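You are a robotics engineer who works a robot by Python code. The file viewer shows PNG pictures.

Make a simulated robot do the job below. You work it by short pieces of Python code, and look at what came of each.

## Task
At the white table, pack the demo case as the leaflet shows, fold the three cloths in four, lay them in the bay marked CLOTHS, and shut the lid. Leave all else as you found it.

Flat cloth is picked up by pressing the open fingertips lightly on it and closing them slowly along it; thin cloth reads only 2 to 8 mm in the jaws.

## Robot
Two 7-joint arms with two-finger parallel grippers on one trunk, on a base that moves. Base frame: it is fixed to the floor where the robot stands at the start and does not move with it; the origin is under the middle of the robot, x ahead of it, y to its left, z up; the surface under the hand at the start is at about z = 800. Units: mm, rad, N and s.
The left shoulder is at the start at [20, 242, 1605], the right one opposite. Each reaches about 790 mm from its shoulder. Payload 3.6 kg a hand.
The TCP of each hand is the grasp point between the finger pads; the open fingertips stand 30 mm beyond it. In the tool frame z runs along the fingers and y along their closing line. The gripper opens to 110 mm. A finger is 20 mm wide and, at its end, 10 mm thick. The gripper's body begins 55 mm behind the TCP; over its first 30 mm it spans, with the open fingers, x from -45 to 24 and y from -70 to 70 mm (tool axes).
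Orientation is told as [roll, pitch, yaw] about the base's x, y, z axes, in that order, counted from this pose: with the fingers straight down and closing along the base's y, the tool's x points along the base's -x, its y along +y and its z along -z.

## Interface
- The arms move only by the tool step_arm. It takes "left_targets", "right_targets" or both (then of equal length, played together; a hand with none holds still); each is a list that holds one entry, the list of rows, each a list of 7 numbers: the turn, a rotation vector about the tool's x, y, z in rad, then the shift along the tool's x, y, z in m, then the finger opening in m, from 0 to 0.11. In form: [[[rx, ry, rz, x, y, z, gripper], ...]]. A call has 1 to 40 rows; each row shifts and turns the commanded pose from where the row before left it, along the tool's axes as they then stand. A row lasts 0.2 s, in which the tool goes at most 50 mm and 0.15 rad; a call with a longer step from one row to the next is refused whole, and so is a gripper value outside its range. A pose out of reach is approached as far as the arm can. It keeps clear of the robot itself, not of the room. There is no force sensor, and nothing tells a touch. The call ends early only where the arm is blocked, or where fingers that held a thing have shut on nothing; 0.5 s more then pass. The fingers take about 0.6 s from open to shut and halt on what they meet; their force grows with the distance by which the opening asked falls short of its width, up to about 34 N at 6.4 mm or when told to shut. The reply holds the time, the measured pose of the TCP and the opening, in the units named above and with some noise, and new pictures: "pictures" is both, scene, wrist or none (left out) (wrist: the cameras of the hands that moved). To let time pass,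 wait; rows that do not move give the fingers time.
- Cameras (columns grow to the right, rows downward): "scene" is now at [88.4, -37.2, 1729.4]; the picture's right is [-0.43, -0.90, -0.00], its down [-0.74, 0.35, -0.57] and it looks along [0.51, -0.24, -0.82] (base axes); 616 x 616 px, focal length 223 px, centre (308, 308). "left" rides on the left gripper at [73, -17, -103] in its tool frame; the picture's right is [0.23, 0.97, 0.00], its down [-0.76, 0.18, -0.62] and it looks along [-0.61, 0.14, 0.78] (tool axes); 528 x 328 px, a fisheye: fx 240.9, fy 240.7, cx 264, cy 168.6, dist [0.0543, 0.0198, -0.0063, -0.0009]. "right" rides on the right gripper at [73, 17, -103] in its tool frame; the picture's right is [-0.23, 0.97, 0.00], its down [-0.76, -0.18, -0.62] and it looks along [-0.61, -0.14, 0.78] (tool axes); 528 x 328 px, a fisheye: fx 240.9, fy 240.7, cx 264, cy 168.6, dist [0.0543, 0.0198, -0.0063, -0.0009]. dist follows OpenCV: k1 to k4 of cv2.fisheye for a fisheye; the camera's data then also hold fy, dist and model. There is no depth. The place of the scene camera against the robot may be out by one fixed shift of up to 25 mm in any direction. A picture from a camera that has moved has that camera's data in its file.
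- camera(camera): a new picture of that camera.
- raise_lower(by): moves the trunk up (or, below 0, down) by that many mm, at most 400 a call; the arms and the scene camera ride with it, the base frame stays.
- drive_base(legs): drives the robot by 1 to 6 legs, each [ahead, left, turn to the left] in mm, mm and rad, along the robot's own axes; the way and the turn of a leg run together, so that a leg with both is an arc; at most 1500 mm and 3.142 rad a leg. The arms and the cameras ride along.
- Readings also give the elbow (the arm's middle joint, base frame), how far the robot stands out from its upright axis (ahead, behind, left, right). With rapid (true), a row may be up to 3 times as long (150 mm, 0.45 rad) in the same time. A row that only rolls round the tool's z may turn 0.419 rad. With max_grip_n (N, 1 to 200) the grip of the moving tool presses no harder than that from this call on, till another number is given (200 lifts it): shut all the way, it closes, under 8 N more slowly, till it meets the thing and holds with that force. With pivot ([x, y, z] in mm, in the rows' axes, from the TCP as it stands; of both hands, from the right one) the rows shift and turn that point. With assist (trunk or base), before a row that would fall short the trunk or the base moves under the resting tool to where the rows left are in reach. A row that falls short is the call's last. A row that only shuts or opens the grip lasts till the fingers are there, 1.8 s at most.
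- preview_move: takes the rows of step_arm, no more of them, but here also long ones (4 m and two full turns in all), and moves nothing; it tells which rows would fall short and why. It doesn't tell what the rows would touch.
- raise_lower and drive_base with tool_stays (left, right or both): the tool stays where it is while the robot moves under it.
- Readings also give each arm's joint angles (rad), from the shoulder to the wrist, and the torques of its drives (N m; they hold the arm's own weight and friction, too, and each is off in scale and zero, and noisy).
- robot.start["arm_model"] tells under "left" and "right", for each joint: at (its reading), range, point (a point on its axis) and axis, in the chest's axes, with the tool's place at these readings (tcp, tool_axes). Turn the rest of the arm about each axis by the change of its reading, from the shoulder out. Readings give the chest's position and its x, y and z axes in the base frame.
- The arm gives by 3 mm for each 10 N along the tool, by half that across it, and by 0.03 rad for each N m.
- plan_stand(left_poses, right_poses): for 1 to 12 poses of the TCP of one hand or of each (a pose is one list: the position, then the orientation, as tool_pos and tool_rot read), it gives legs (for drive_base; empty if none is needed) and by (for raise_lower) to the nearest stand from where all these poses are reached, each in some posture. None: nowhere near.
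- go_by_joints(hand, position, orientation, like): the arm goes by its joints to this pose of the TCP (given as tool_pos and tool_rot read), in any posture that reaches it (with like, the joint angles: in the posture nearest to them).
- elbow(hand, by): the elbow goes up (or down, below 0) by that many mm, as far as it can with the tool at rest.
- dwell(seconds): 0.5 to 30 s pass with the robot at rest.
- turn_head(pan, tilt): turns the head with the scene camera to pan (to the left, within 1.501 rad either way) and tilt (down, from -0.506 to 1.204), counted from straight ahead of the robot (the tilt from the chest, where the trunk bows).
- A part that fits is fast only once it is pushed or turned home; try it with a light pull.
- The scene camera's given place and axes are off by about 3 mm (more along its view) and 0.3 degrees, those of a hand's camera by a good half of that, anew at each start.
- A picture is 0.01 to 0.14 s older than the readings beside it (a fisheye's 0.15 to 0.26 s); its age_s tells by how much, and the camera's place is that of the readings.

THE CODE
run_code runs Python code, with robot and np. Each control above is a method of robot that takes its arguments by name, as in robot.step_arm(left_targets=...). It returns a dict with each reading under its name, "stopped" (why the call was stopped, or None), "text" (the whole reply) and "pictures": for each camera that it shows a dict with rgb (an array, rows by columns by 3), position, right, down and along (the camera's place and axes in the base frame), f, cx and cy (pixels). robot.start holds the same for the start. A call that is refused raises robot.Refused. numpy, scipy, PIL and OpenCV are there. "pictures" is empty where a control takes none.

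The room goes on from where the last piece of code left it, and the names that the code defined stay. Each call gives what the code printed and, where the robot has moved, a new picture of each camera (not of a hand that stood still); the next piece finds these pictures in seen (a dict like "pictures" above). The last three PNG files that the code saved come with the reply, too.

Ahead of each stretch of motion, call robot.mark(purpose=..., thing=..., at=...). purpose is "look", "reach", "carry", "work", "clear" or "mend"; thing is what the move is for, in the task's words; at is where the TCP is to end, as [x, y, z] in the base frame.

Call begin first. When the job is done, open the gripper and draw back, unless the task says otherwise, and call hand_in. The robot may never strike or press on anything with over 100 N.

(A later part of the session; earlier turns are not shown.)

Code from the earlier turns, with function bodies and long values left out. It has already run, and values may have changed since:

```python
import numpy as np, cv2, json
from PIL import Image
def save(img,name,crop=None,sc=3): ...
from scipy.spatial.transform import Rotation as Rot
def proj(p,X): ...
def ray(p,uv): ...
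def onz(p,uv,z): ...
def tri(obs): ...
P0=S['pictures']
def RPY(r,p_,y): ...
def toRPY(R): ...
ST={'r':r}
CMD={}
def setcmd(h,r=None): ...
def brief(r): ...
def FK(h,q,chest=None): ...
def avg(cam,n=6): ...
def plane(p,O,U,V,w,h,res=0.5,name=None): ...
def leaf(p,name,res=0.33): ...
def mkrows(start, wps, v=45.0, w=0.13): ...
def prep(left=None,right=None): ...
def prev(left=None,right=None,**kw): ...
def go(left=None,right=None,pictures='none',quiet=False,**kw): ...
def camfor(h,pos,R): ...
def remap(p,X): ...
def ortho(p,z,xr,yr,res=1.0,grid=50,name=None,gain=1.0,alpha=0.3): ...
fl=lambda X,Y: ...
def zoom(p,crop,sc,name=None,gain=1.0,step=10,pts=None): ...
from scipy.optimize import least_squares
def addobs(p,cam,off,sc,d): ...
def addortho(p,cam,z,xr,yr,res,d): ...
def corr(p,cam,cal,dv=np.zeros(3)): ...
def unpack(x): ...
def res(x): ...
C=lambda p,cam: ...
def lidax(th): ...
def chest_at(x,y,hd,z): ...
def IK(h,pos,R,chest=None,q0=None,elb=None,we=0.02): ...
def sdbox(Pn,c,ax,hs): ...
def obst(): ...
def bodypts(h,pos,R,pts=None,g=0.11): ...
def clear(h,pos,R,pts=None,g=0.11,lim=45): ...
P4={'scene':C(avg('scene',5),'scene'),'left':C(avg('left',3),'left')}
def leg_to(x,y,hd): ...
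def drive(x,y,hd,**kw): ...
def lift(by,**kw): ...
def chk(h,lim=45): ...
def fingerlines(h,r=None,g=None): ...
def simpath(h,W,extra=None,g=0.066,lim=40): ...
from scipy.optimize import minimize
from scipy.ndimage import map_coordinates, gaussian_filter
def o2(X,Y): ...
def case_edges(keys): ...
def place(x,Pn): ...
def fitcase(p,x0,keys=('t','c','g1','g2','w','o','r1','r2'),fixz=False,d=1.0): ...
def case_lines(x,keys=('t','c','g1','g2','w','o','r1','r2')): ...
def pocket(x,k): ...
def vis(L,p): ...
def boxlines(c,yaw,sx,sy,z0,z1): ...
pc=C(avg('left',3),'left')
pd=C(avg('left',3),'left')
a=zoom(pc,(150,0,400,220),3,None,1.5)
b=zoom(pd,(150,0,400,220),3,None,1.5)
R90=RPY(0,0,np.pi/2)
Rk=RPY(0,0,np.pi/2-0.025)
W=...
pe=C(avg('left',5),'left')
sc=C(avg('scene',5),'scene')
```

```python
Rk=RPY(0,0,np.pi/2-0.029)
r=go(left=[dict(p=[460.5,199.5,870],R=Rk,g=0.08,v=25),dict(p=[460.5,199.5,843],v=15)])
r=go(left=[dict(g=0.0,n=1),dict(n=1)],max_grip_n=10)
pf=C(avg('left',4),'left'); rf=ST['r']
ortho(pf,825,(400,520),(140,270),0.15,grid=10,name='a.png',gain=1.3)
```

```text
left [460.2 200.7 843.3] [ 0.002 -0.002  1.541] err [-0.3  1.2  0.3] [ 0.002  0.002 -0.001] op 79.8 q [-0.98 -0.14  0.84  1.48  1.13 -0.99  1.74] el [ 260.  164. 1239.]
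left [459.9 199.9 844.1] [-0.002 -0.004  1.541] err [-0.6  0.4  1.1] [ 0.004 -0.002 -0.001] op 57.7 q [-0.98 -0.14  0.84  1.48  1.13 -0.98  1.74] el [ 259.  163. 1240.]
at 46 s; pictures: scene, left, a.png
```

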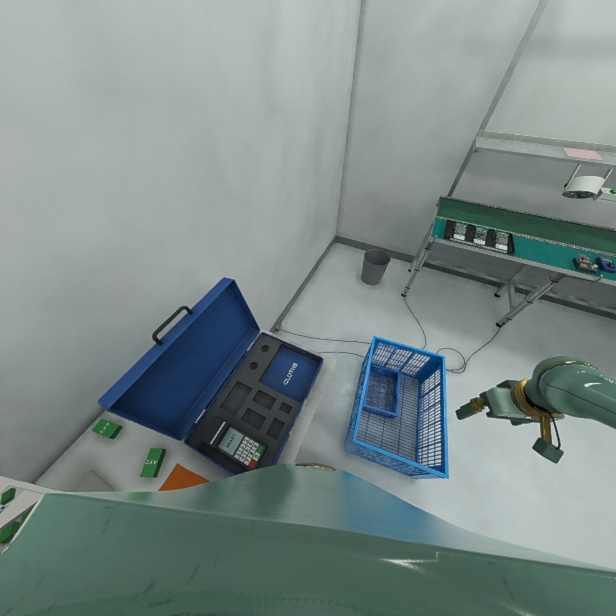

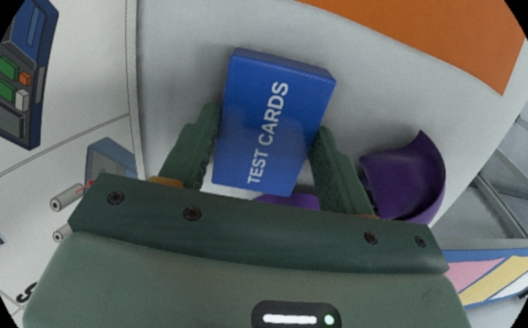

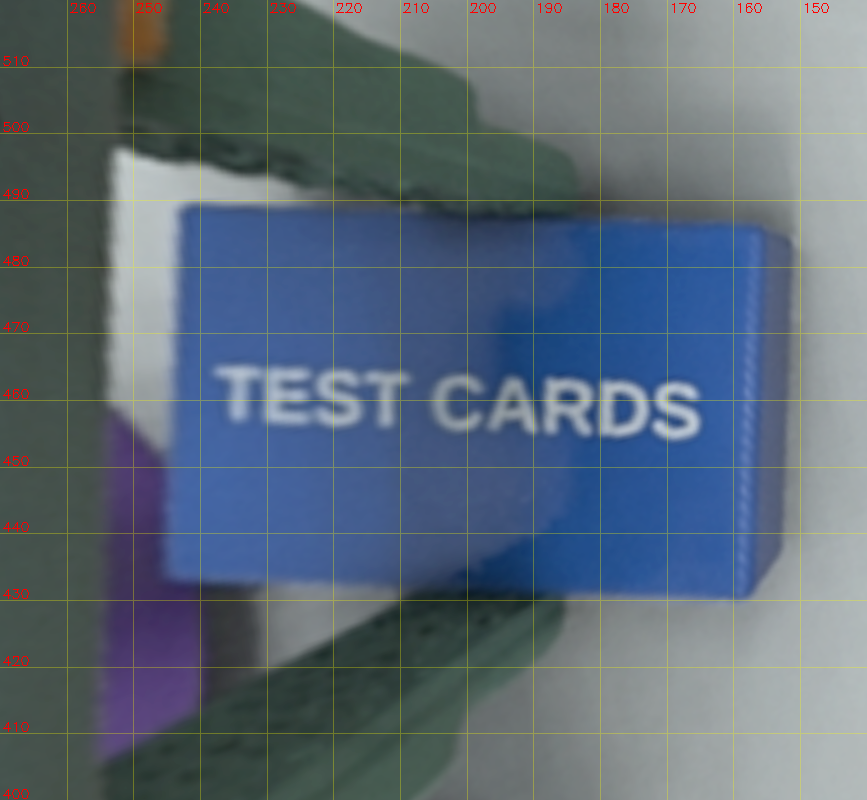

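```python
robot.mark(purpose="carry",thing="blue box of test cards",at=[478,-328,862])
Rk2=RPY(0,0,np.pi/2-0.002)
W=[dict(p=[458,190,900],v=30),dict(p=[440,50,930],R=Rk2),dict(p=[455,-220,930]),dict(p=[478,-320,920]),dict(p=[478,-328,888],v=20)]
prev(left=W); simpath('left',W,g=0.06)
```

```text
18 rows: left hand would fall short: row 11, 12, 13, 14, 15, 16 (row 11: the arm would meet the robot's body; short by 27.0 mm and 0.0 rad; another posture of the arm reaches the last pose; with assist the robot looks for a place from which the rows are in reach)
[459. 195. 872.] 0.0 [-1.  -0.2  0.8  1.6  1.1 -1.1  1.8] [ 246.  170. 1256.] []
[458. 190. 900.] 0.0 [-1.1 -0.2  0.8  1.7  1.2 -1.1  1.9] [ 234.  176. 1273.] []
[454. 155. 908.] 0.0 [-1.1 -0.3  0.8  1.9  1.1 -1.2  2. ] [ 221.  165. 1270.] []
[449. 120. 915.] 0.0 [-1.1 -0.3  0.8  2.   1.  -1.3  2.1] [ 209.  154. 1264.] []
[444.  85. 922.] 0.0 [-1.  -0.3  0.8  2.1  0.9 -1.3  2.2] [ 199.  140. 1256.] []
[440.  50. 930.] 0.0 [-1.  -0.4  0.7  2.2  0.9 -1.4  2.3] [ 191.  125. 1247.] []
[442.  11. 930.] 0.0 [-0.9 -0.4  0.7  2.2  0.8 -1.5  2.4] [ 192.  108. 1229.] []
[444. -27. 930.] 0.0 [-0.8 -0.4  0.6  2.2  0.7 -1.6  2.5] [ 197.   91. 1212.] []
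[446. -66. 930.] 0.0 [-0.7 -0.4  0.6  2.2  0.7 -1.7  2.6] [ 203.   71. 1195.] []
[ 449. -104.  930.] 0.0 [-0.6 -0.4  0.5  2.2  0.6 -1.8  2.7] [ 210.   48. 1178.] []
[ 451. -143.  930.] 0.0 [-0.5 -0.4  0.5  2.2  0.5 -1.8  2.8] [ 218.   23. 1163.] []
[ 453. -181.  930.] 0.0 [-0.4 -0.4  0.4  2.1  0.5 -1.9  2.8] [ 226.   -4. 1151.] [(40, 'body', 'lid')]
[ 455. -220.  930.] 0.0 [-0.3 -0.4  0.4  2.1  0.4 -1.9  2.9] [ 236.  -33. 1142.] [(37, 'body', 'lid')]
[ 463. -253.  927.] 0.0 [-0.2 -0.4  0.4  2.   0.4 -2.   2.9] [ 249.  -59. 1134.] [(29, 'body', 'lid')]
[ 470. -287.  923.] 0.0 [-0.1 -0.4  0.4  1.9  0.4 -2.   3. ] [ 264.  -85. 1130.] [(21, 'body', 'lid'), (35, 'fing', 'lid')]
[ 478. -320.  920.] 0.0 [-0.  -0.3  0.4  1.8  0.3 -2.   3. ] [ 280. -110. 1127.] [(13, 'body', 'lid'), (27, 'fing', 'lid')]
[ 478. -324.  904.] 0.0 [-0.  -0.3  0.4  1.7  0.3 -1.9  3. ] [ 288. -108. 1125.] [(10, 'body', 'lid'), (24, 'fing', 'lid'), (36, 'fing', 'case')]
[ 478. -328.  888.] 0.0 [-0.  -0.3  0.4  1.7  0.3 -1.8  3. ] [ 296. -108. 1123.] [(7, 'body', 'lid'), (20, 'fing', 'case'), (22, 'fing', 'lid')]
at 46 s; pictures: scene
```

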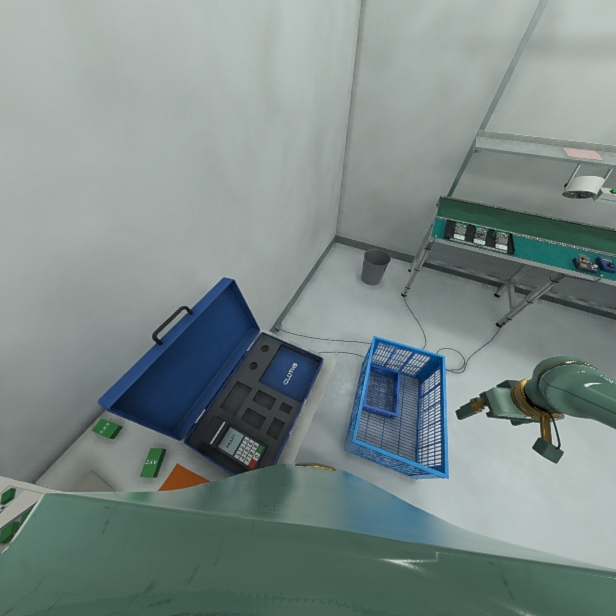

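```python
def pv(h,W):
    rows,ps=mkrows(CMD[h],W); t=robot.preview_move(**{h+'_targets':[rows[:40]]})['text']; return len(rows),t[:230]
end=[dict(p=[478,-320,920],R=Rk2),dict(p=[478,-328,888],v=20),dict(p=[478,-328,861],v=20)]
st=[dict(p=[458,190,900],v=30)]
for name,mid in (('wide',[dict(p=[500,60,930],R=Rk2),dict(p=[520,-70,930]),dict(p=[465,-180,930])]),
                 ('high',[dict(p=[480,60,980],R=Rk2),dict(p=[480,-70,980]),dict(p=[465,-220,960])]),
                 ('yaw',[dict(p=[470,60,930],R=RPY(0,0,0.8)),dict(p=[480,-70,930],R=RPY(0,0,0.3)),dict(p=[455,-220,930],R=RPY(0,0,0.8))]),
                 ('yaw2',[dict(p=[470,60,930],R=RPY(0,0,2.0)),dict(p=[480,-70,930],R=RPY(0,0,2.3)),dict(p=[455,-220,930],R=RPY(0,0,2.0))]),
                 ('low',[dict(p=[470,60,880],R=Rk2),dict(p=[470,-90,890]),dict(p=[465,-170,915])])):
    print(name,pv('left',st+mid+end))
ch=None
for pos in ([478,-328,861],[470,0,930]):
  for el in ([600,0,1300],[400,200,1300],[300,-50,1100]):
    q,e,pts=IK('left',np.array(pos),Rk2,q0=[0,0.5,-0.3,1.8,0.7,-1.4,2.8],elb=np.array(el),we=0.003); print(pos,q.round(2),round(e,1),pts[3].round())
```

```text
wide (20, "left hand would fall short: row 12, 13, 14, 15, 16 (row 12: the arm would meet the robot's body; short by 41.0 mm and 0.0 rad; another posture of the arm reaches the last pose; with assist the robot looks for a place from which th")
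high (20, "left hand would fall short: row 10, 11, 12, 13, 14, 15, 16 (row 10: the arm would meet the robot's body; short by 8.0 mm and 0.0 rad; another posture of the arm reaches the last pose; with assist the robot looks for a place from w")
yaw (26, "left hand would fall short: row 20, 21, 22 (row 20: the arm would meet the robot's body; short by 14.0 mm and 0.105 rad; another posture of the arm reaches the last pose; with assist the robot looks for a place from which the rows")
yaw2 (21, "left hand would fall short: row 7, 8, 9, 10, 11, 12, 13 (row 7: the arm would meet the robot's body; short by 8.0 mm and 0.017 rad; another posture of the arm reaches the last pose; with assist the robot looks for a place from whi")
low (19, "left hand would fall short: row 11, 12, 13, 14, 15 (row 11: the arm would meet the robot's body; short by 25.0 mm and 0.0 rad; another posture of the arm reaches the last pose; with assist the robot looks for a place from which th")
[478, -328, 861] [-0.02 -0.24  0.33  1.54  0.31 -1.72  3.  ] 0.0 [ 310. -103. 1119.]
[478, -328, 861] [-0.02 -0.24  0.33  1.54  0.31 -1.72  3.  ] 0.0 [ 310. -103. 1119.]
[478, -328, 861] [-0.02 -0.24  0.33  1.54  0.31 -1.72  3.  ] 0.0 [ 310. -103. 1119.]
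[470, 0, 930] [-1.13  0.2   0.32  2.18  0.78 -1.29  3.  ] 0.0 [ 343.  209. 1275.]
[470, 0, 930] [-1.13  0.2   0.32  2.18  0.78 -1.29  3.  ] 0.0 [ 343.  209. 1275.]
[470, 0, 930] [-0.76 -0.4   0.81  2.18  0.82 -1.66  2.4 ] 0.0 [ 204.   81. 1200.]
at 46 s; pictures: scene
```

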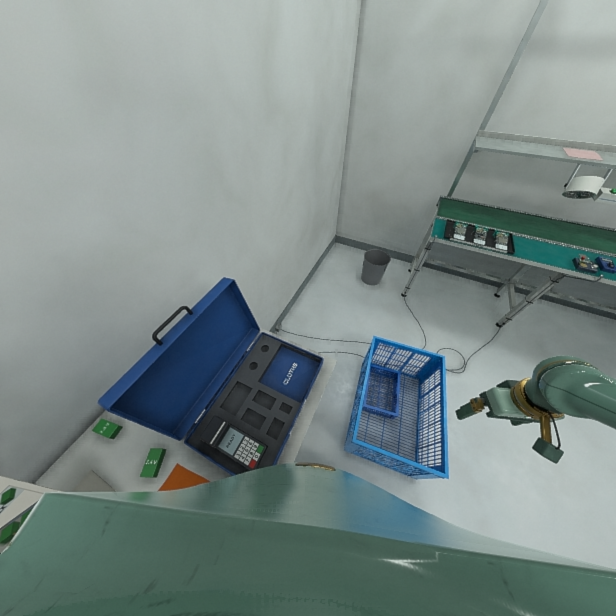

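```python
for name,W in (('late',st+[dict(p=[470,60,930],R=RPY(0,0,0.9)),dict(p=[475,-80,930],R=RPY(0,0,0.5)),dict(p=[465,-230,925],R=RPY(0,0,0.5)),dict(p=[475,-335,905],R=RPY(0,0,0.9)),dict(p=[478,-328,888],R=Rk2),dict(p=[478,-328,861],v=10),dict(p=[474,-324,861],R=RPY(0,0,1.6)),dict(p=[482,-332,861])]),
               ('late2',st+[dict(p=[470,60,925],R=RPY(0,0,1.1)),dict(p=[470,-80,925],R=RPY(0,0,0.8)),dict(p=[465,-230,920],R=RPY(0,0,0.8)),dict(p=[475,-345,900],R=RPY(0,0,1.1)),dict(p=[478,-328,885],R=Rk2),dict(p=[478,-328,861],v=10),dict(p=[474,-324,861],R=RPY(0,0,1.6)),dict(p=[482,-332,861])]),
               ('flip',st+[dict(p=[470,60,930],R=RPY(0,0,0.6)),dict(p=[470,-100,930],R=RPY(0,0,-0.3)),dict(p=[465,-240,925],R=RPY(0,0,-1.1)),dict(p=[478,-320,915],R=RPY(0,0,-1.57)),dict(p=[478,-328,861],v=20)])):
    print(name,pv('left',W))
```

```text
late (30, "left hand would fall short: row 23, 24, 25 (row 23: the arm would meet the robot's body; short by 3.0 mm and 0.087 rad; another posture of the arm reaches the last pose; with assist the robot looks for a place from which the rows ")
late2 (26, "left hand would fall short: row 19, 20, 21 (row 19: the arm would meet the robot's body; short by 3.0 mm and 0.07 rad; another posture of the arm reaches the last pose; with assist the robot looks for a place from which the rows a")
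flip (31, 'every row is in reach')
at 46 s; pictures: scene
```

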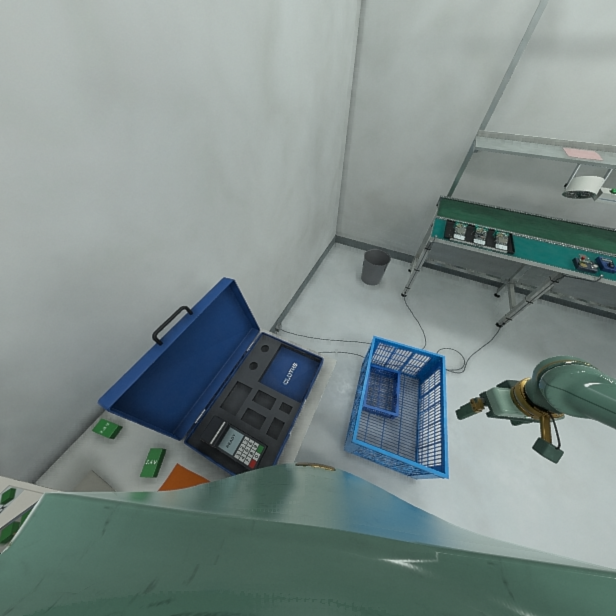

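```python
r=lift(44)
W=[dict(p=[470,60,925],R=RPY(0,0,1.1)),dict(p=[470,-80,925],R=RPY(0,0,0.8)),dict(p=[465,-230,920],R=RPY(0,0,0.8)),dict(p=[475,-345,900],R=RPY(0,0,1.1)),dict(p=[478,-328,882],R=Rk2)]
print(pv('left',W+[dict(p=[478,-328,861],v=10),dict(p=[474,-324,861],R=RPY(0,0,1.6)),dict(p=[482,-332,861])]))
```

```text
[340.0, 310.0, 480.0, 610.0] chest [129.7, -125.0, 1469.9] [0.3362, -0.9418, -0.0091]
left [459.3 200.4 887.3] [ 0.002 -0.004  1.541] op 57.7 q [-1.08 -0.04  0.67  1.49  1.14 -0.86  1.84] el [ 279.  189. 1303.]
right [-143.6 -519.6 1067.9] [ 0.005  0.003 -1.232] op 109.9 q [ 0.28  1.33 -0.86  2.03  1.47 -1.39  1.09] el [-356. -367. 1381.]
stopped: None t 46.8
(24, "left hand would fall short: row 18, 19 (row 18: the arm would meet the robot's body; short by 3.0 mm and 0.052 rad; another posture of the arm reaches the last pose; with assist the robot looks for a place from which the rows are ")
at 47 s; pictures: scene, right, left
```

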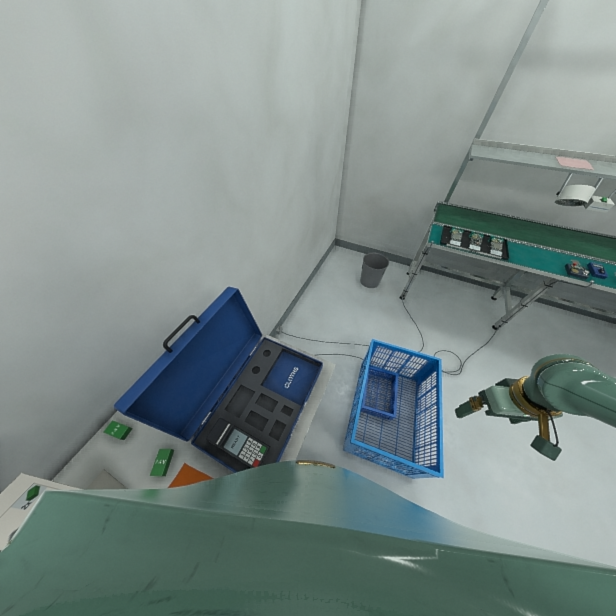

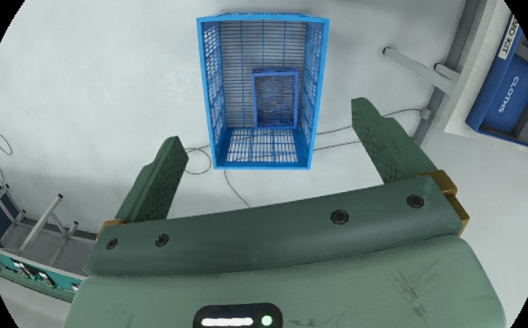

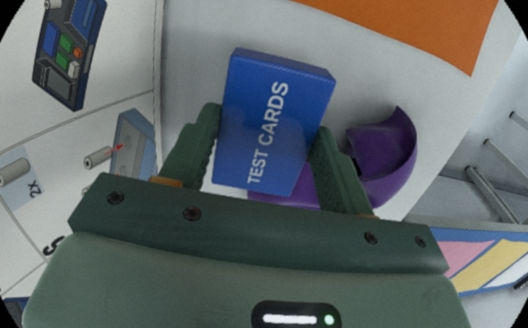

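```python
base_=[dict(p=[470,60,925],R=RPY(0,0,1.1)),dict(p=[470,-80,925],R=RPY(0,0,0.8)),dict(p=[465,-230,920],R=RPY(0,0,0.8))]
tail=[dict(p=[478,-328,861],v=10),dict(p=[475,-325,861],R=RPY(0,0,1.58)),dict(p=[481,-331,861])]
for name,mid in (('slow',[dict(p=[475,-345,895],R=RPY(0,0,1.1)),dict(p=[478,-330,880],R=Rk2,w=0.06)]),
                 ('far',[dict(p=[478,-375,890],R=RPY(0,0,1.2)),dict(p=[480,-375,882],R=Rk2),dict(p=[478,-328,878])]),
                 ('far2',[dict(p=[485,-355,885],R=RPY(0,0,1.2)),dict(p=[485,-350,878],R=Rk2),dict(p=[478,-328,876])]),
                 ('lowturn',[dict(p=[478,-335,878],R=RPY(0,0,1.1)),dict(p=[478,-328,876],R=Rk2,w=0.08)])):
    print(name,pv('left',base_+mid+tail))
for name,W in (('straight',[dict(p=[470,60,920],R=Rk2),dict(p=[480,-80,915]),dict(p=[475,-230,912]),dict(p=[478,-320,905]),dict(p=[478,-328,878])]),):
    print(name,pv('left',W+tail))
```

```text
slow (27, "left hand would fall short: row 22, 23 (row 22: the arm would meet the robot's body; short by 3.0 mm and 0.052 rad; another posture of the arm reaches the last pose; with assist the robot looks for a place from which the rows are ")
far (25, "left hand would fall short: row 19 (row 19: the arm would meet the robot's body; short by 3.0 mm and 0.122 rad; another posture of the arm reaches the last pose; with assist the robot looks for a place from which the rows are in r")
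far2 (24, "left hand would fall short: row 19 (row 19: the arm would meet the robot's body; short by 3.0 mm and 0.122 rad; another posture of the arm reaches the last pose; with assist the robot looks for a place from which the rows are in r")
lowturn (25, "left hand would fall short: row 20, 21 (row 20: the arm would meet the robot's body; short by 1.0 mm and 0.07 rad; another posture of the arm reaches the last pose; with assist the robot looks for a place from which the rows are i")
straight (20, "left hand would fall short: row 11, 12, 13, 14, 15 (row 11: the arm would meet the robot's body; short by 7.0 mm and 0.0 rad; another posture of the arm reaches the last pose; with assist the robot looks for a place from which the")
at 47 s; pictures: scene
```

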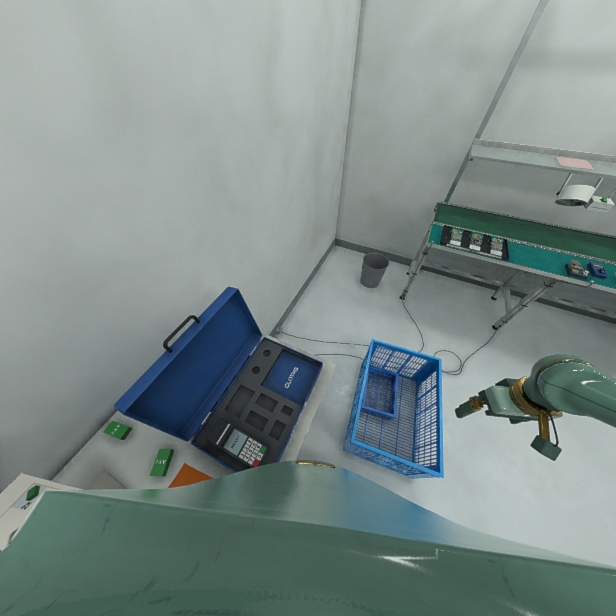

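```python
r=drive(75,-122,-1.23)
W=[dict(p=[450,60,920],R=Rk2),dict(p=[470,-80,920]),dict(p=[470,-230,918]),dict(p=[478,-320,908]),dict(p=[478,-328,882],v=20)]
print(pv('left',W+tail))
```

```text
leg [-17.86 -50.96   0.  ] base [70.8, -123.9, -1.227] [340.0, 310.0, 480.0, 610.0] chest [76.7, -125.9, 1469.4]
left [406.2 199.5 887.4] [ 0.002 -0.002  1.541] op 57.7 q [-1.08 -0.04  0.67  1.49  1.14 -0.86  1.83] el [ 224.  188. 1303.]
right [-197.2 -520.7 1068.6] [ 0.005  0.003 -1.234] op 109.9 q [ 0.28  1.33 -0.86  2.03  1.47 -1.39  1.1 ] el [-411. -367. 1382.]
stopped: None t 48.1
(22, "left hand would fall short: row 14, 15 (row 14: the arm would meet the robot's body; short by 14.0 mm and 0.0 rad; another posture of the arm reaches the last pose; with assist the robot looks for a place from which the rows are i")
at 48 s; pictures: scene, right, left
```

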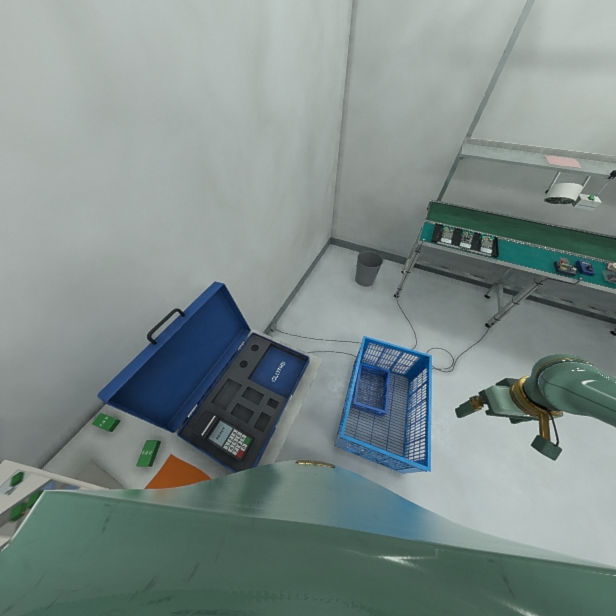

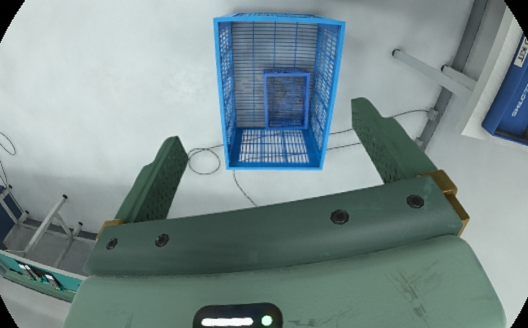

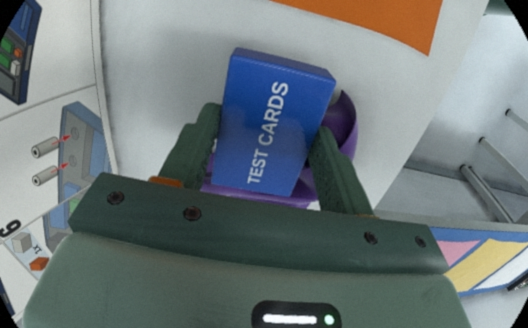

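```python
ok=None
for ye in (1.35,1.2,1.0,0.8):
    W=[dict(p=[440,80,925],R=RPY(0,0,(ye+1.55)/2)),dict(p=[470,-80,922],R=RPY(0,0,ye)),dict(p=[470,-230,918]),dict(p=[478,-322,900],R=RPY(0,0,(ye+1.57)/2)),dict(p=[478,-328,882],R=Rk2,v=20)]
    t=pv('left',W+tail); print(ye,t)
    if 'every row' in t[1]: ok=W;break
if ok:
    r=go(left=ok); chk('left')
    pb=C(avg('left',6),'left'); xc3=fitcase(pb,[406.5,-223,829,-0.006],keys=('c','g1','g2','r1','w','o')); print(xc3.round(3),pocket(xc3,'c'))
    zoom(pb,(0,0,528,220),3,'a.png',1.6,pts=vis(case_lines(xc3),pb),step=20)
```

```text
1.35 (20, 'every row is in reach')
left [ 476.5 -329.2  882. ] [-0.002  0.002  1.567] err [-1.5 -1.2  0. ] [-0.002 -0.002 -0.002] op 57.7 q [ 0.06 -0.09  0.36  1.34  0.38 -1.62  2.95] el [ 307. -111. 1161.]
clear [(8, 'body', 'lid'), (14, 'fing', 'case'), (23, 'fing', 'lid'), (42, 'wrist', 'lid'), (44, 'cam', 'lid')]
[ 4.09223e+02 -2.28477e+02  8.28569e+02  7.00000e-03] [ 481.45162644 -332.77784833  828.56899062]
at 51 s; pictures: scene, left, a.png
```

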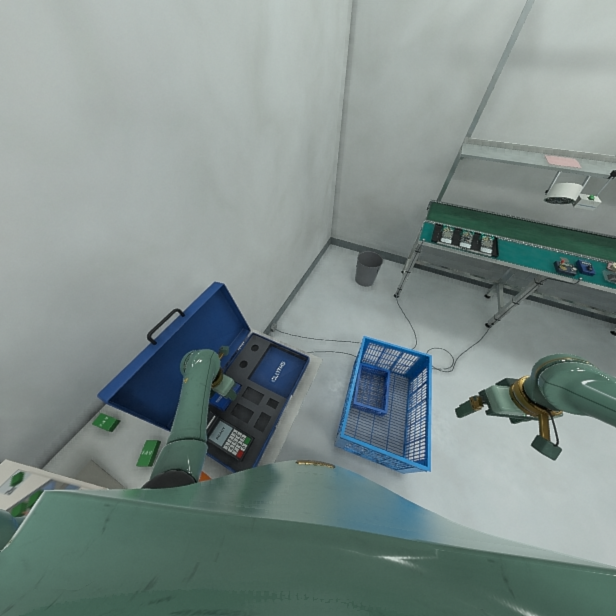

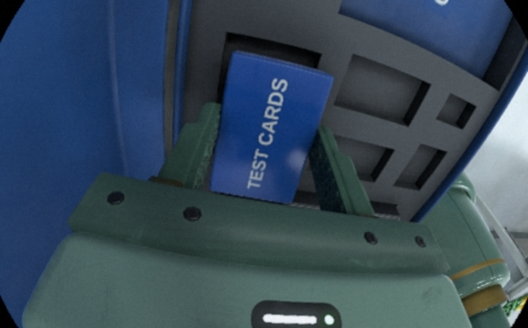

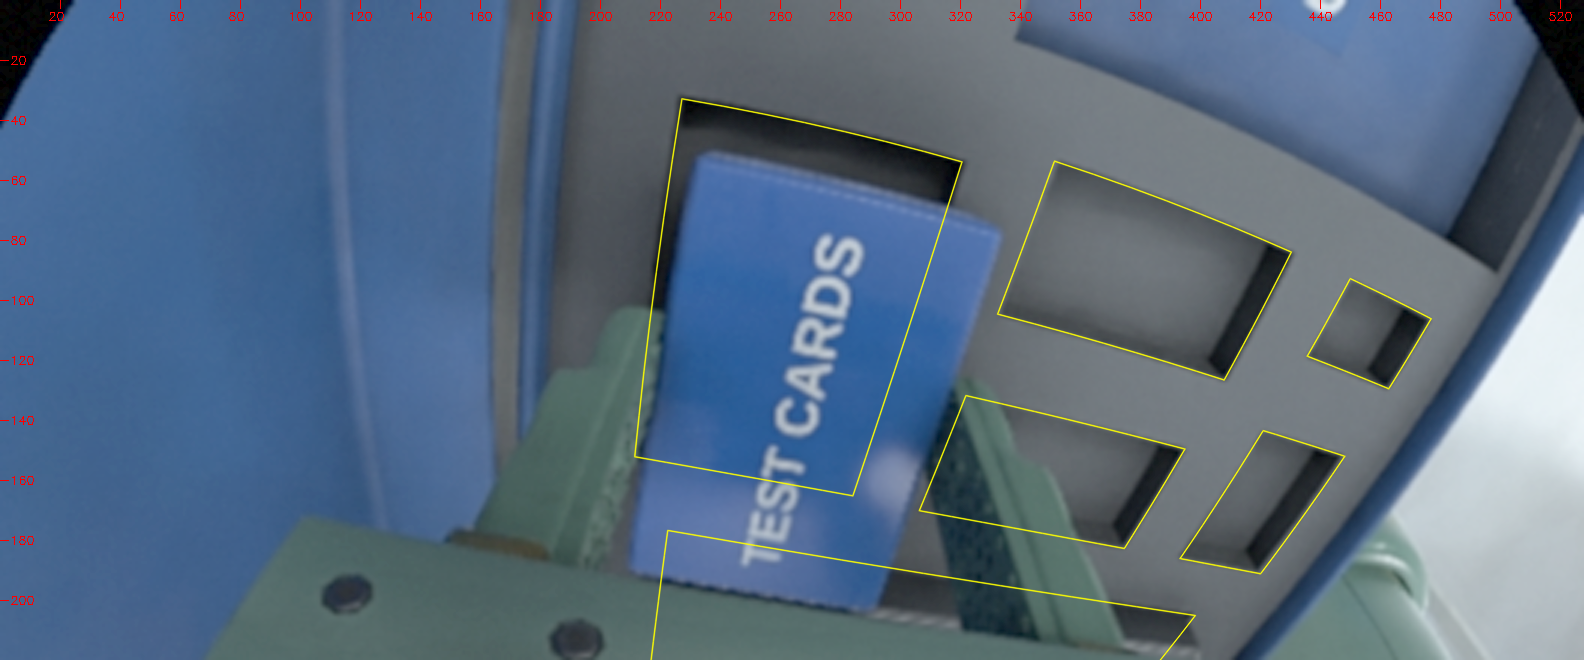

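```python
a=zoom(pf,(195,35,350,215),5,None,1.6); b=zoom(pb,(195,35,350,215),5,None,1.6); Image.fromarray(np.hstack([a,b])).save('a.png')
sc=C(avg('scene',5),'scene'); zoom(sc,(170,340,330,480),8,'b.png',1.5)
```

```text
at 51 s; pictures: a.png, b.png
```

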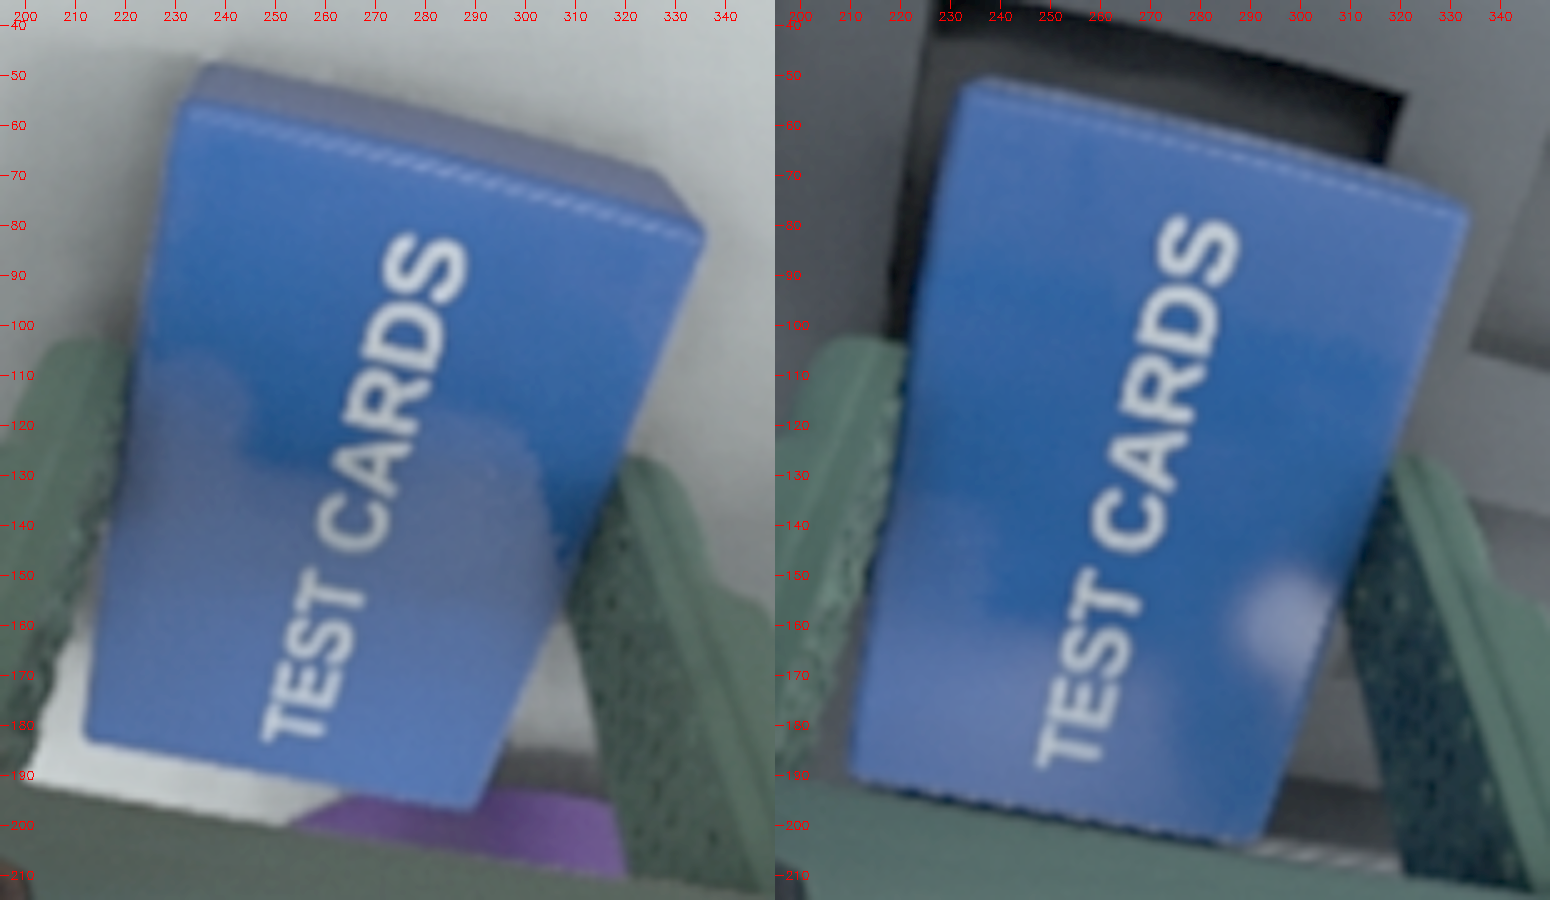

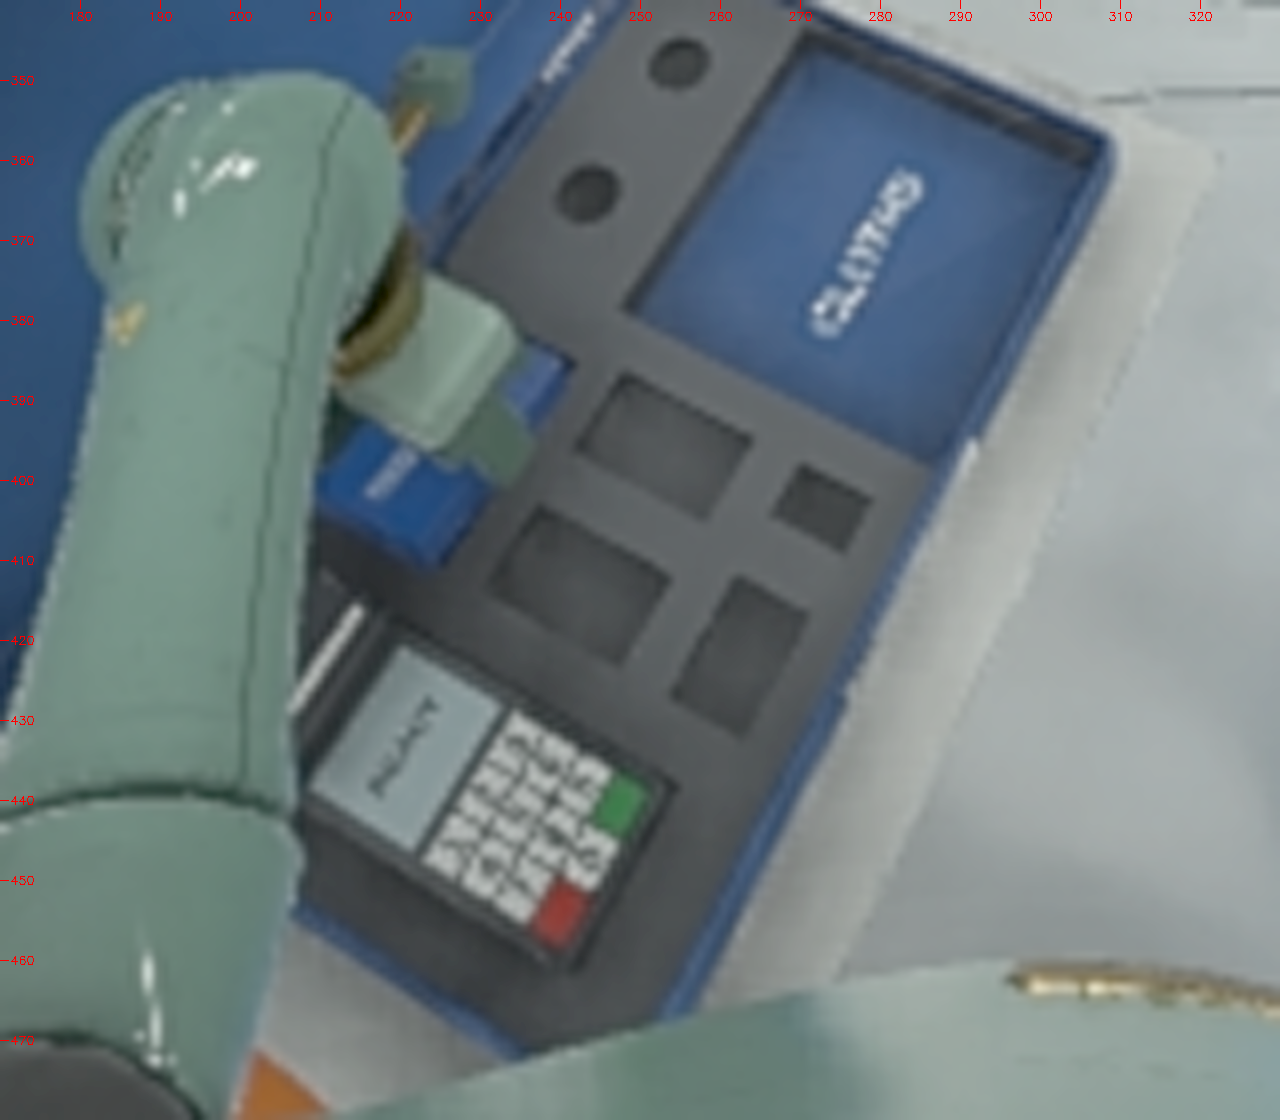

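```python
def pnp(p,model,uvs,x0):
    f=lambda x:(proj(p,x[:3]+np.array(model,float)@Rot.from_rotvec(x[3:]).as_matrix().T)-uvs).ravel()
    s=least_squares(f,x0); return s.x,np.abs(s.fun).max()
M=[[28,-44,0],[-28,-44,0],[-28,44,0],[28,44,0],[28,-44,-24.5],[-28,-44,-24.5]]
u1=np.array([[177,100],[708,232],[478,810],[83,740],[212,58],[660,170]])/5+[195,35]
u2=(np.array([[960,88],[1470,212],[1262,846],[849,778],[985,74],[1428,182]])-[775,0])/5+[195,35]
x1,e1=pnp(pf,M,u1,[460,200,825,0,0,0]); x2,e2=pnp(pb,M,u2,[477,-329,863,0,0,0])
print(x1.round(3),e1,rf['left_tool_pos']); print(x2.round(3),e2,ST['r']['left_tool_pos'])
```

```text
[ 4.59695e+02  2.00689e+02  8.24644e+02 -4.00000e-03  1.70000e-02
 -3.00000e-02] 0.9448089317300514 [459.9, 199.9, 844.1]
[ 4.75968e+02 -3.29765e+02  8.65000e+02  1.38000e-01  2.40000e-02
  2.00000e-03] 1.0489914270125382 [476.5, -329.2, 882.0]
at 51 s; pictures: none, as the robot has not moved
```

```python
r=ST['r']; ph=np.array(r['left_tool_pos']); Rh=RPY(*r['left_tool_rot'])
Rb=Rot.from_rotvec([0.142,0.006,0.002]).as_matrix(); cb=np.array([476.1,-329.9,865.0])
def target(ph,Rh,cb,Rb,cd,Rd):
    D=Rd@Rb.T; return np.array(cd)+D@(ph-cb), D@Rh
pk=pocket(xc3,'c')
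tp,tR=target(ph,Rh,cb,Rb,[pk[0],pk[1],828.6+24.5+5],Rot.from_euler('z',0.005).as_matrix())
print(tp,toRPY(tR))
W=[dict(p=tp,R=tR,n=3)]
t=pv('left',W+[dict(p=tp-[0,0,14],v=5)]); print(t)
if 'every row' in t[1]:
    r=go(left=W)
    pb=C(avg('left',6),'left'); xc3=fitcase(pb,xc3,keys=('c','g1','g2','r1','w','o')); print(xc3.round(3),pocket(xc3,'c'))
    x3,e3=pnp(pb,M,u2,[481,-332,858,0,0,0]); print(x3.round(3))
    zoom(pb,(150,0,480,220),4,'a.png',1.6,pts=vis(case_lines(xc3),pb),step=20)
```

```text
[ 481.73856925 -329.6780677   874.83197609] [-0.00872843  0.14396844  1.56950475]
(6, 'every row is in reach')
left [ 481.2 -329.9  875.6] [-0.007  0.14   1.566] err [-0.5 -0.2  0.8] [ 0.004  0.002 -0.004] op 57.7 q [ 0.   -0.08  0.38  1.38  0.44 -1.46  2.83] el [ 304.  -93. 1158.]
[ 4.13296e+02 -2.28552e+02  8.27666e+02 -6.00000e-03] [ 484.24243988 -333.72879669  827.6655293 ]
[ 4.80793e+02 -3.32809e+02  8.58465e+02 -1.00000e-03  2.00000e-02
  0.00000e+00]
at 52 s; pictures: scene, left, a.png
```

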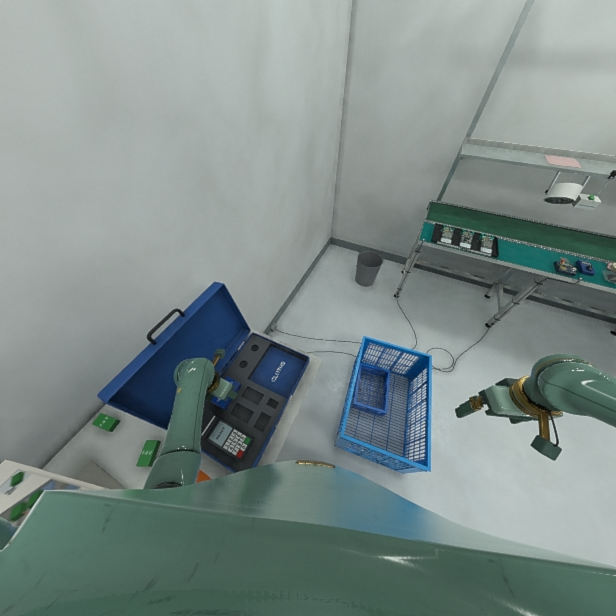

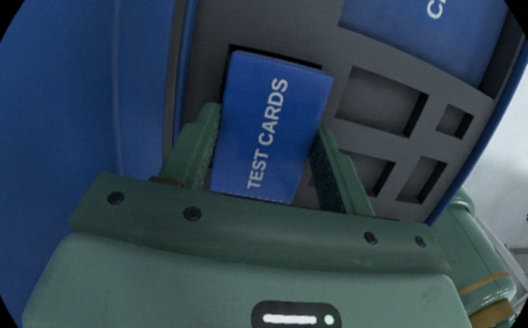

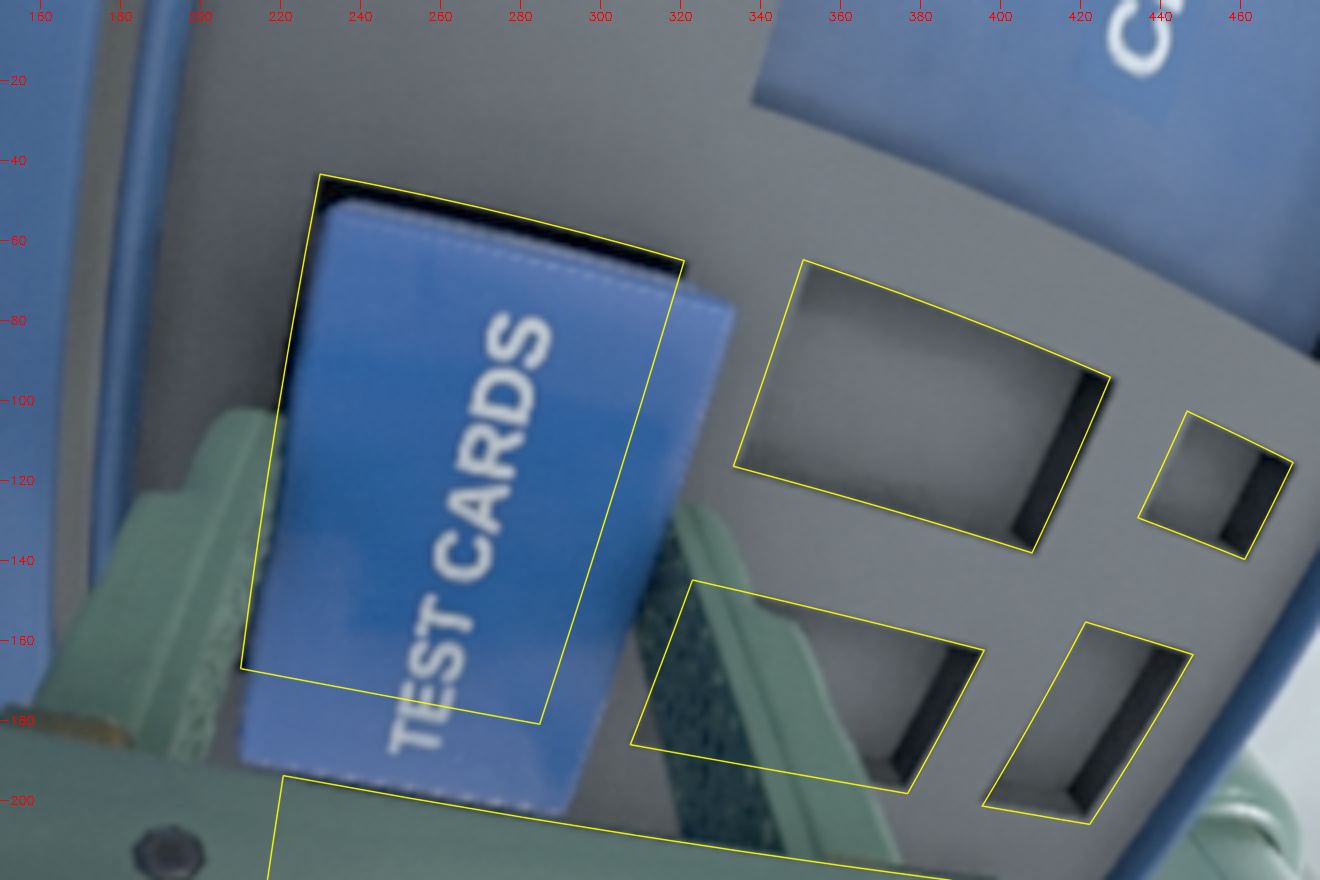

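```python
def nudge(h,d,v=5,dyaw=0,**kw):
    R_=Rot.from_euler('z',dyaw).as_matrix()@CMD[h][1]
    return go(**{h:[dict(p=CMD[h][0]+np.array(d,float),R=R_,v=v)]},**kw)
r=nudge('left',[3.4,-0.9,-3],dyaw=-0.003)
pb=C(avg('left',6),'left'); xc3=fitcase(pb,xc3,keys=('c','g1','g2','r1','w','o')); print(xc3.round(3),pocket(xc3,'c'))
x3,e3=pnp(pb,M,u2,[481,-332,858,0,0,0]); print(x3.round(3))
d=pocket(xc3,'c')[:2]-x3[:2]; print(d)
if np.abs(d).max()<1.3:
    r=nudge('left',[d[0],d[1],-11],v=4)
    pb=C(avg('left',6),'left'); xc3=fitcase(pb,xc3,keys=('c','g1','g2','r1','w','o')); print(xc3.round(3),pocket(xc3,'c'))
    x3,e3=pnp(pb,M,u2,[481,-332,858,0,0,0]); print(x3.round(3))
zoom(pb,(150,0,480,220),4,'a.png',1.6,pts=vis(case_lines(xc3),pb),step=20)
```

```text
left [ 482.9 -330.5  872. ] [-0.009  0.145  1.567] err [-2.2  0.1  0.2] [-0.001 -0.     0.001] op 57.7 q [ 0.01 -0.07  0.38  1.35  0.44 -1.44  2.82] el [ 307.  -93. 1158.]
[ 4.14933e+02 -2.27759e+02  8.32450e+02 -1.00000e-02] [ 485.43924114 -333.23160669  832.45043983]
[ 4.82748e+02 -3.33466e+02  8.55269e+02 -6.00000e-03  1.80000e-02
  1.00000e-03]
[2.69133621 0.23402492]
at 53 s; pictures: scene, left, a.png
```

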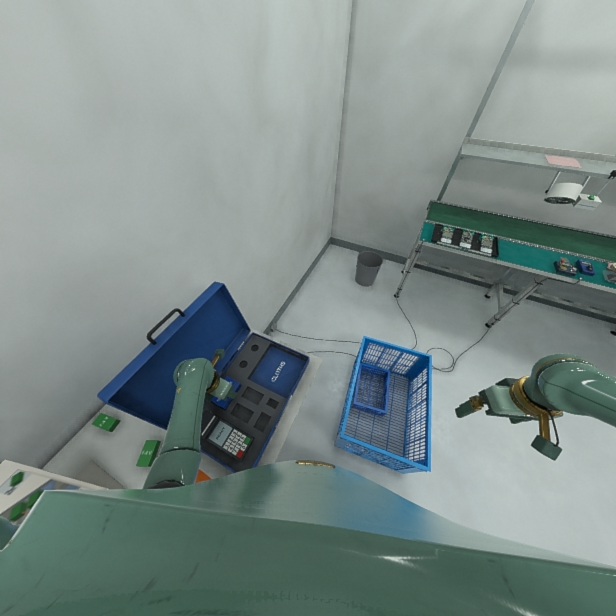

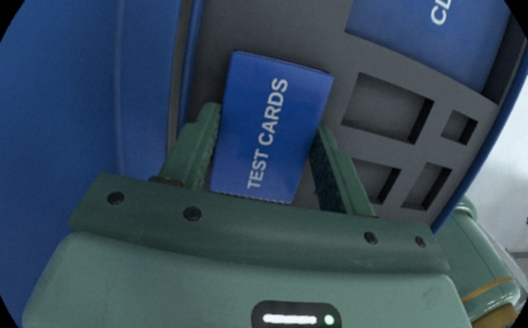

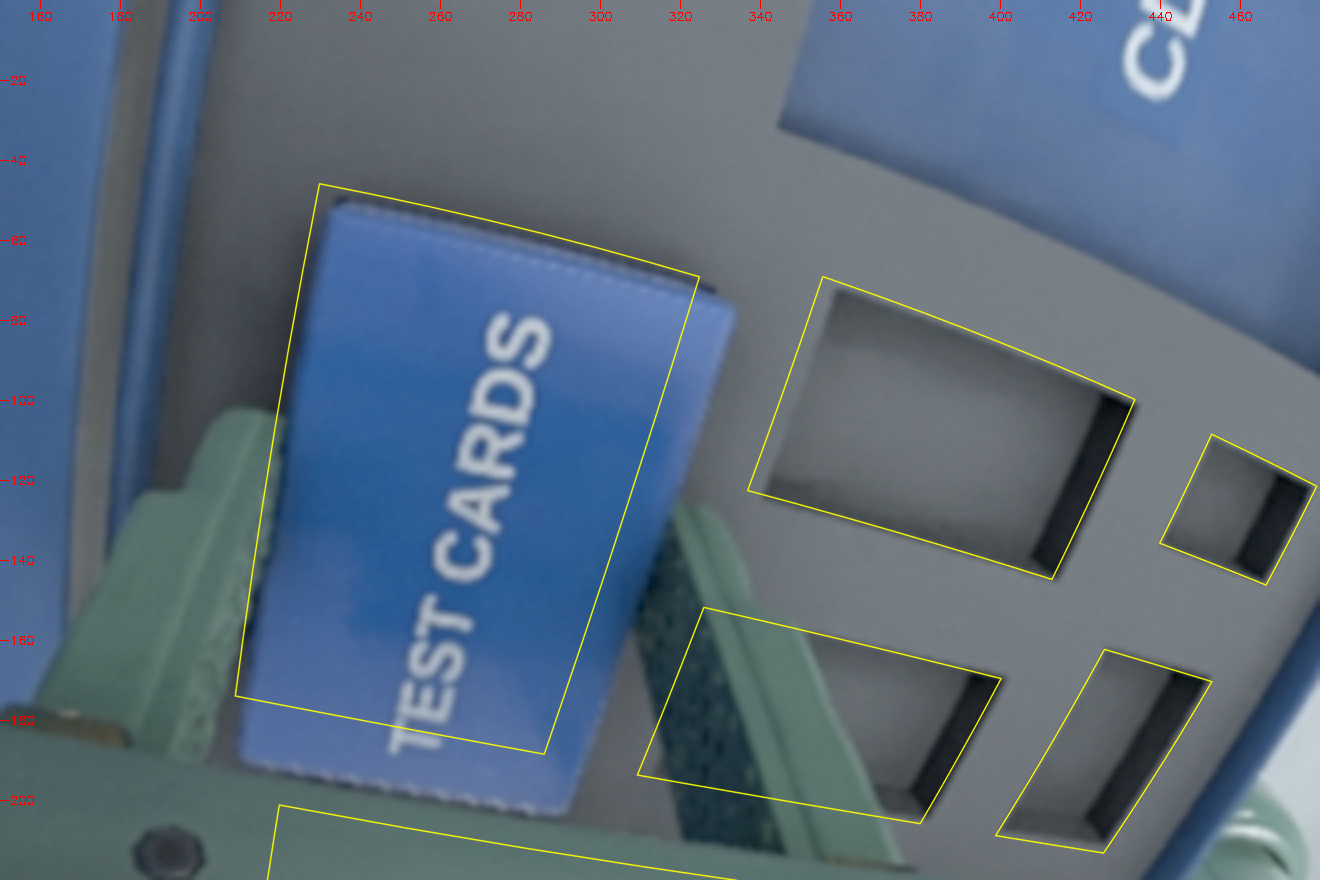

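```python
def fitcase(p,x0,keys=('t','c','g1','g2','w','o','r1','r2'),d=0.8,rng=6,zs=2.5):
    G=np.log(gaussian_filter(p['rgb'].astype(float).mean(-1),0.5)+10); Pn,N=case_edges(keys)
    def I(X):
        uv=proj(p,X)-0.5; return map_coordinates(G,[uv[:,1],uv[:,0]],order=1,cval=np.nan)
    def f(xx,dd=d):
        e=np.nan_to_num(I(place(xx,Pn+dd*N))-I(place(xx,Pn-dd*N))); return -np.sum(np.tanh(e/0.12))+0.5*((xx[2]-828.5)/zs)**2*3
    c=[]
    for dx in np.arange(-rng,rng+.1,1.):
        for dy in np.arange(-rng,rng+.1,1.):
            for z in (827,829.5):
                for yw in (-0.012,0.002):
                    x=np.array([x0[0]+dx,x0[1]+dy,z,yw]); c.append((f(x,1.2),x))
    c.sort(key=lambda t:t[0]); best=None
    for _,x in c[:5]:
        s=minimize(lambda v:f(x+v*[1,1,1,0.01]),np.zeros(4),method='Nelder-Mead',options=dict(initial_simplex=np.vstack([np.zeros(4),np.eye(4)*0.7]),xatol=0.02,fatol=1e-3))
        if best is None or s.fun<best[0]: best=(s.fun,x+s.x*[1,1,1,0.01])
    return best[1]
np.set_printoptions(suppress=True)
xc3=fitcase(pb,[411,-228,828,0],keys=('c','g1','g2','r1','w','o')); print(xc3.round(3),pocket(xc3,'c'),x3[:3])
Lb=boxlines(x3[:2],x3[5],56,88,x3[2]-24.5,x3[2])
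zoom(pb,(150,0,480,220),4,'a.png',1.6,pts=vis(case_lines(xc3),pb)+Lb[:1],step=20)
```

```text
[ 414.721 -227.925  832.486   -0.007] [ 485.55790884 -333.17611616  832.48603675] [ 482.74790493 -333.46563162  855.26906122]
at 53 s; pictures: a.png
```

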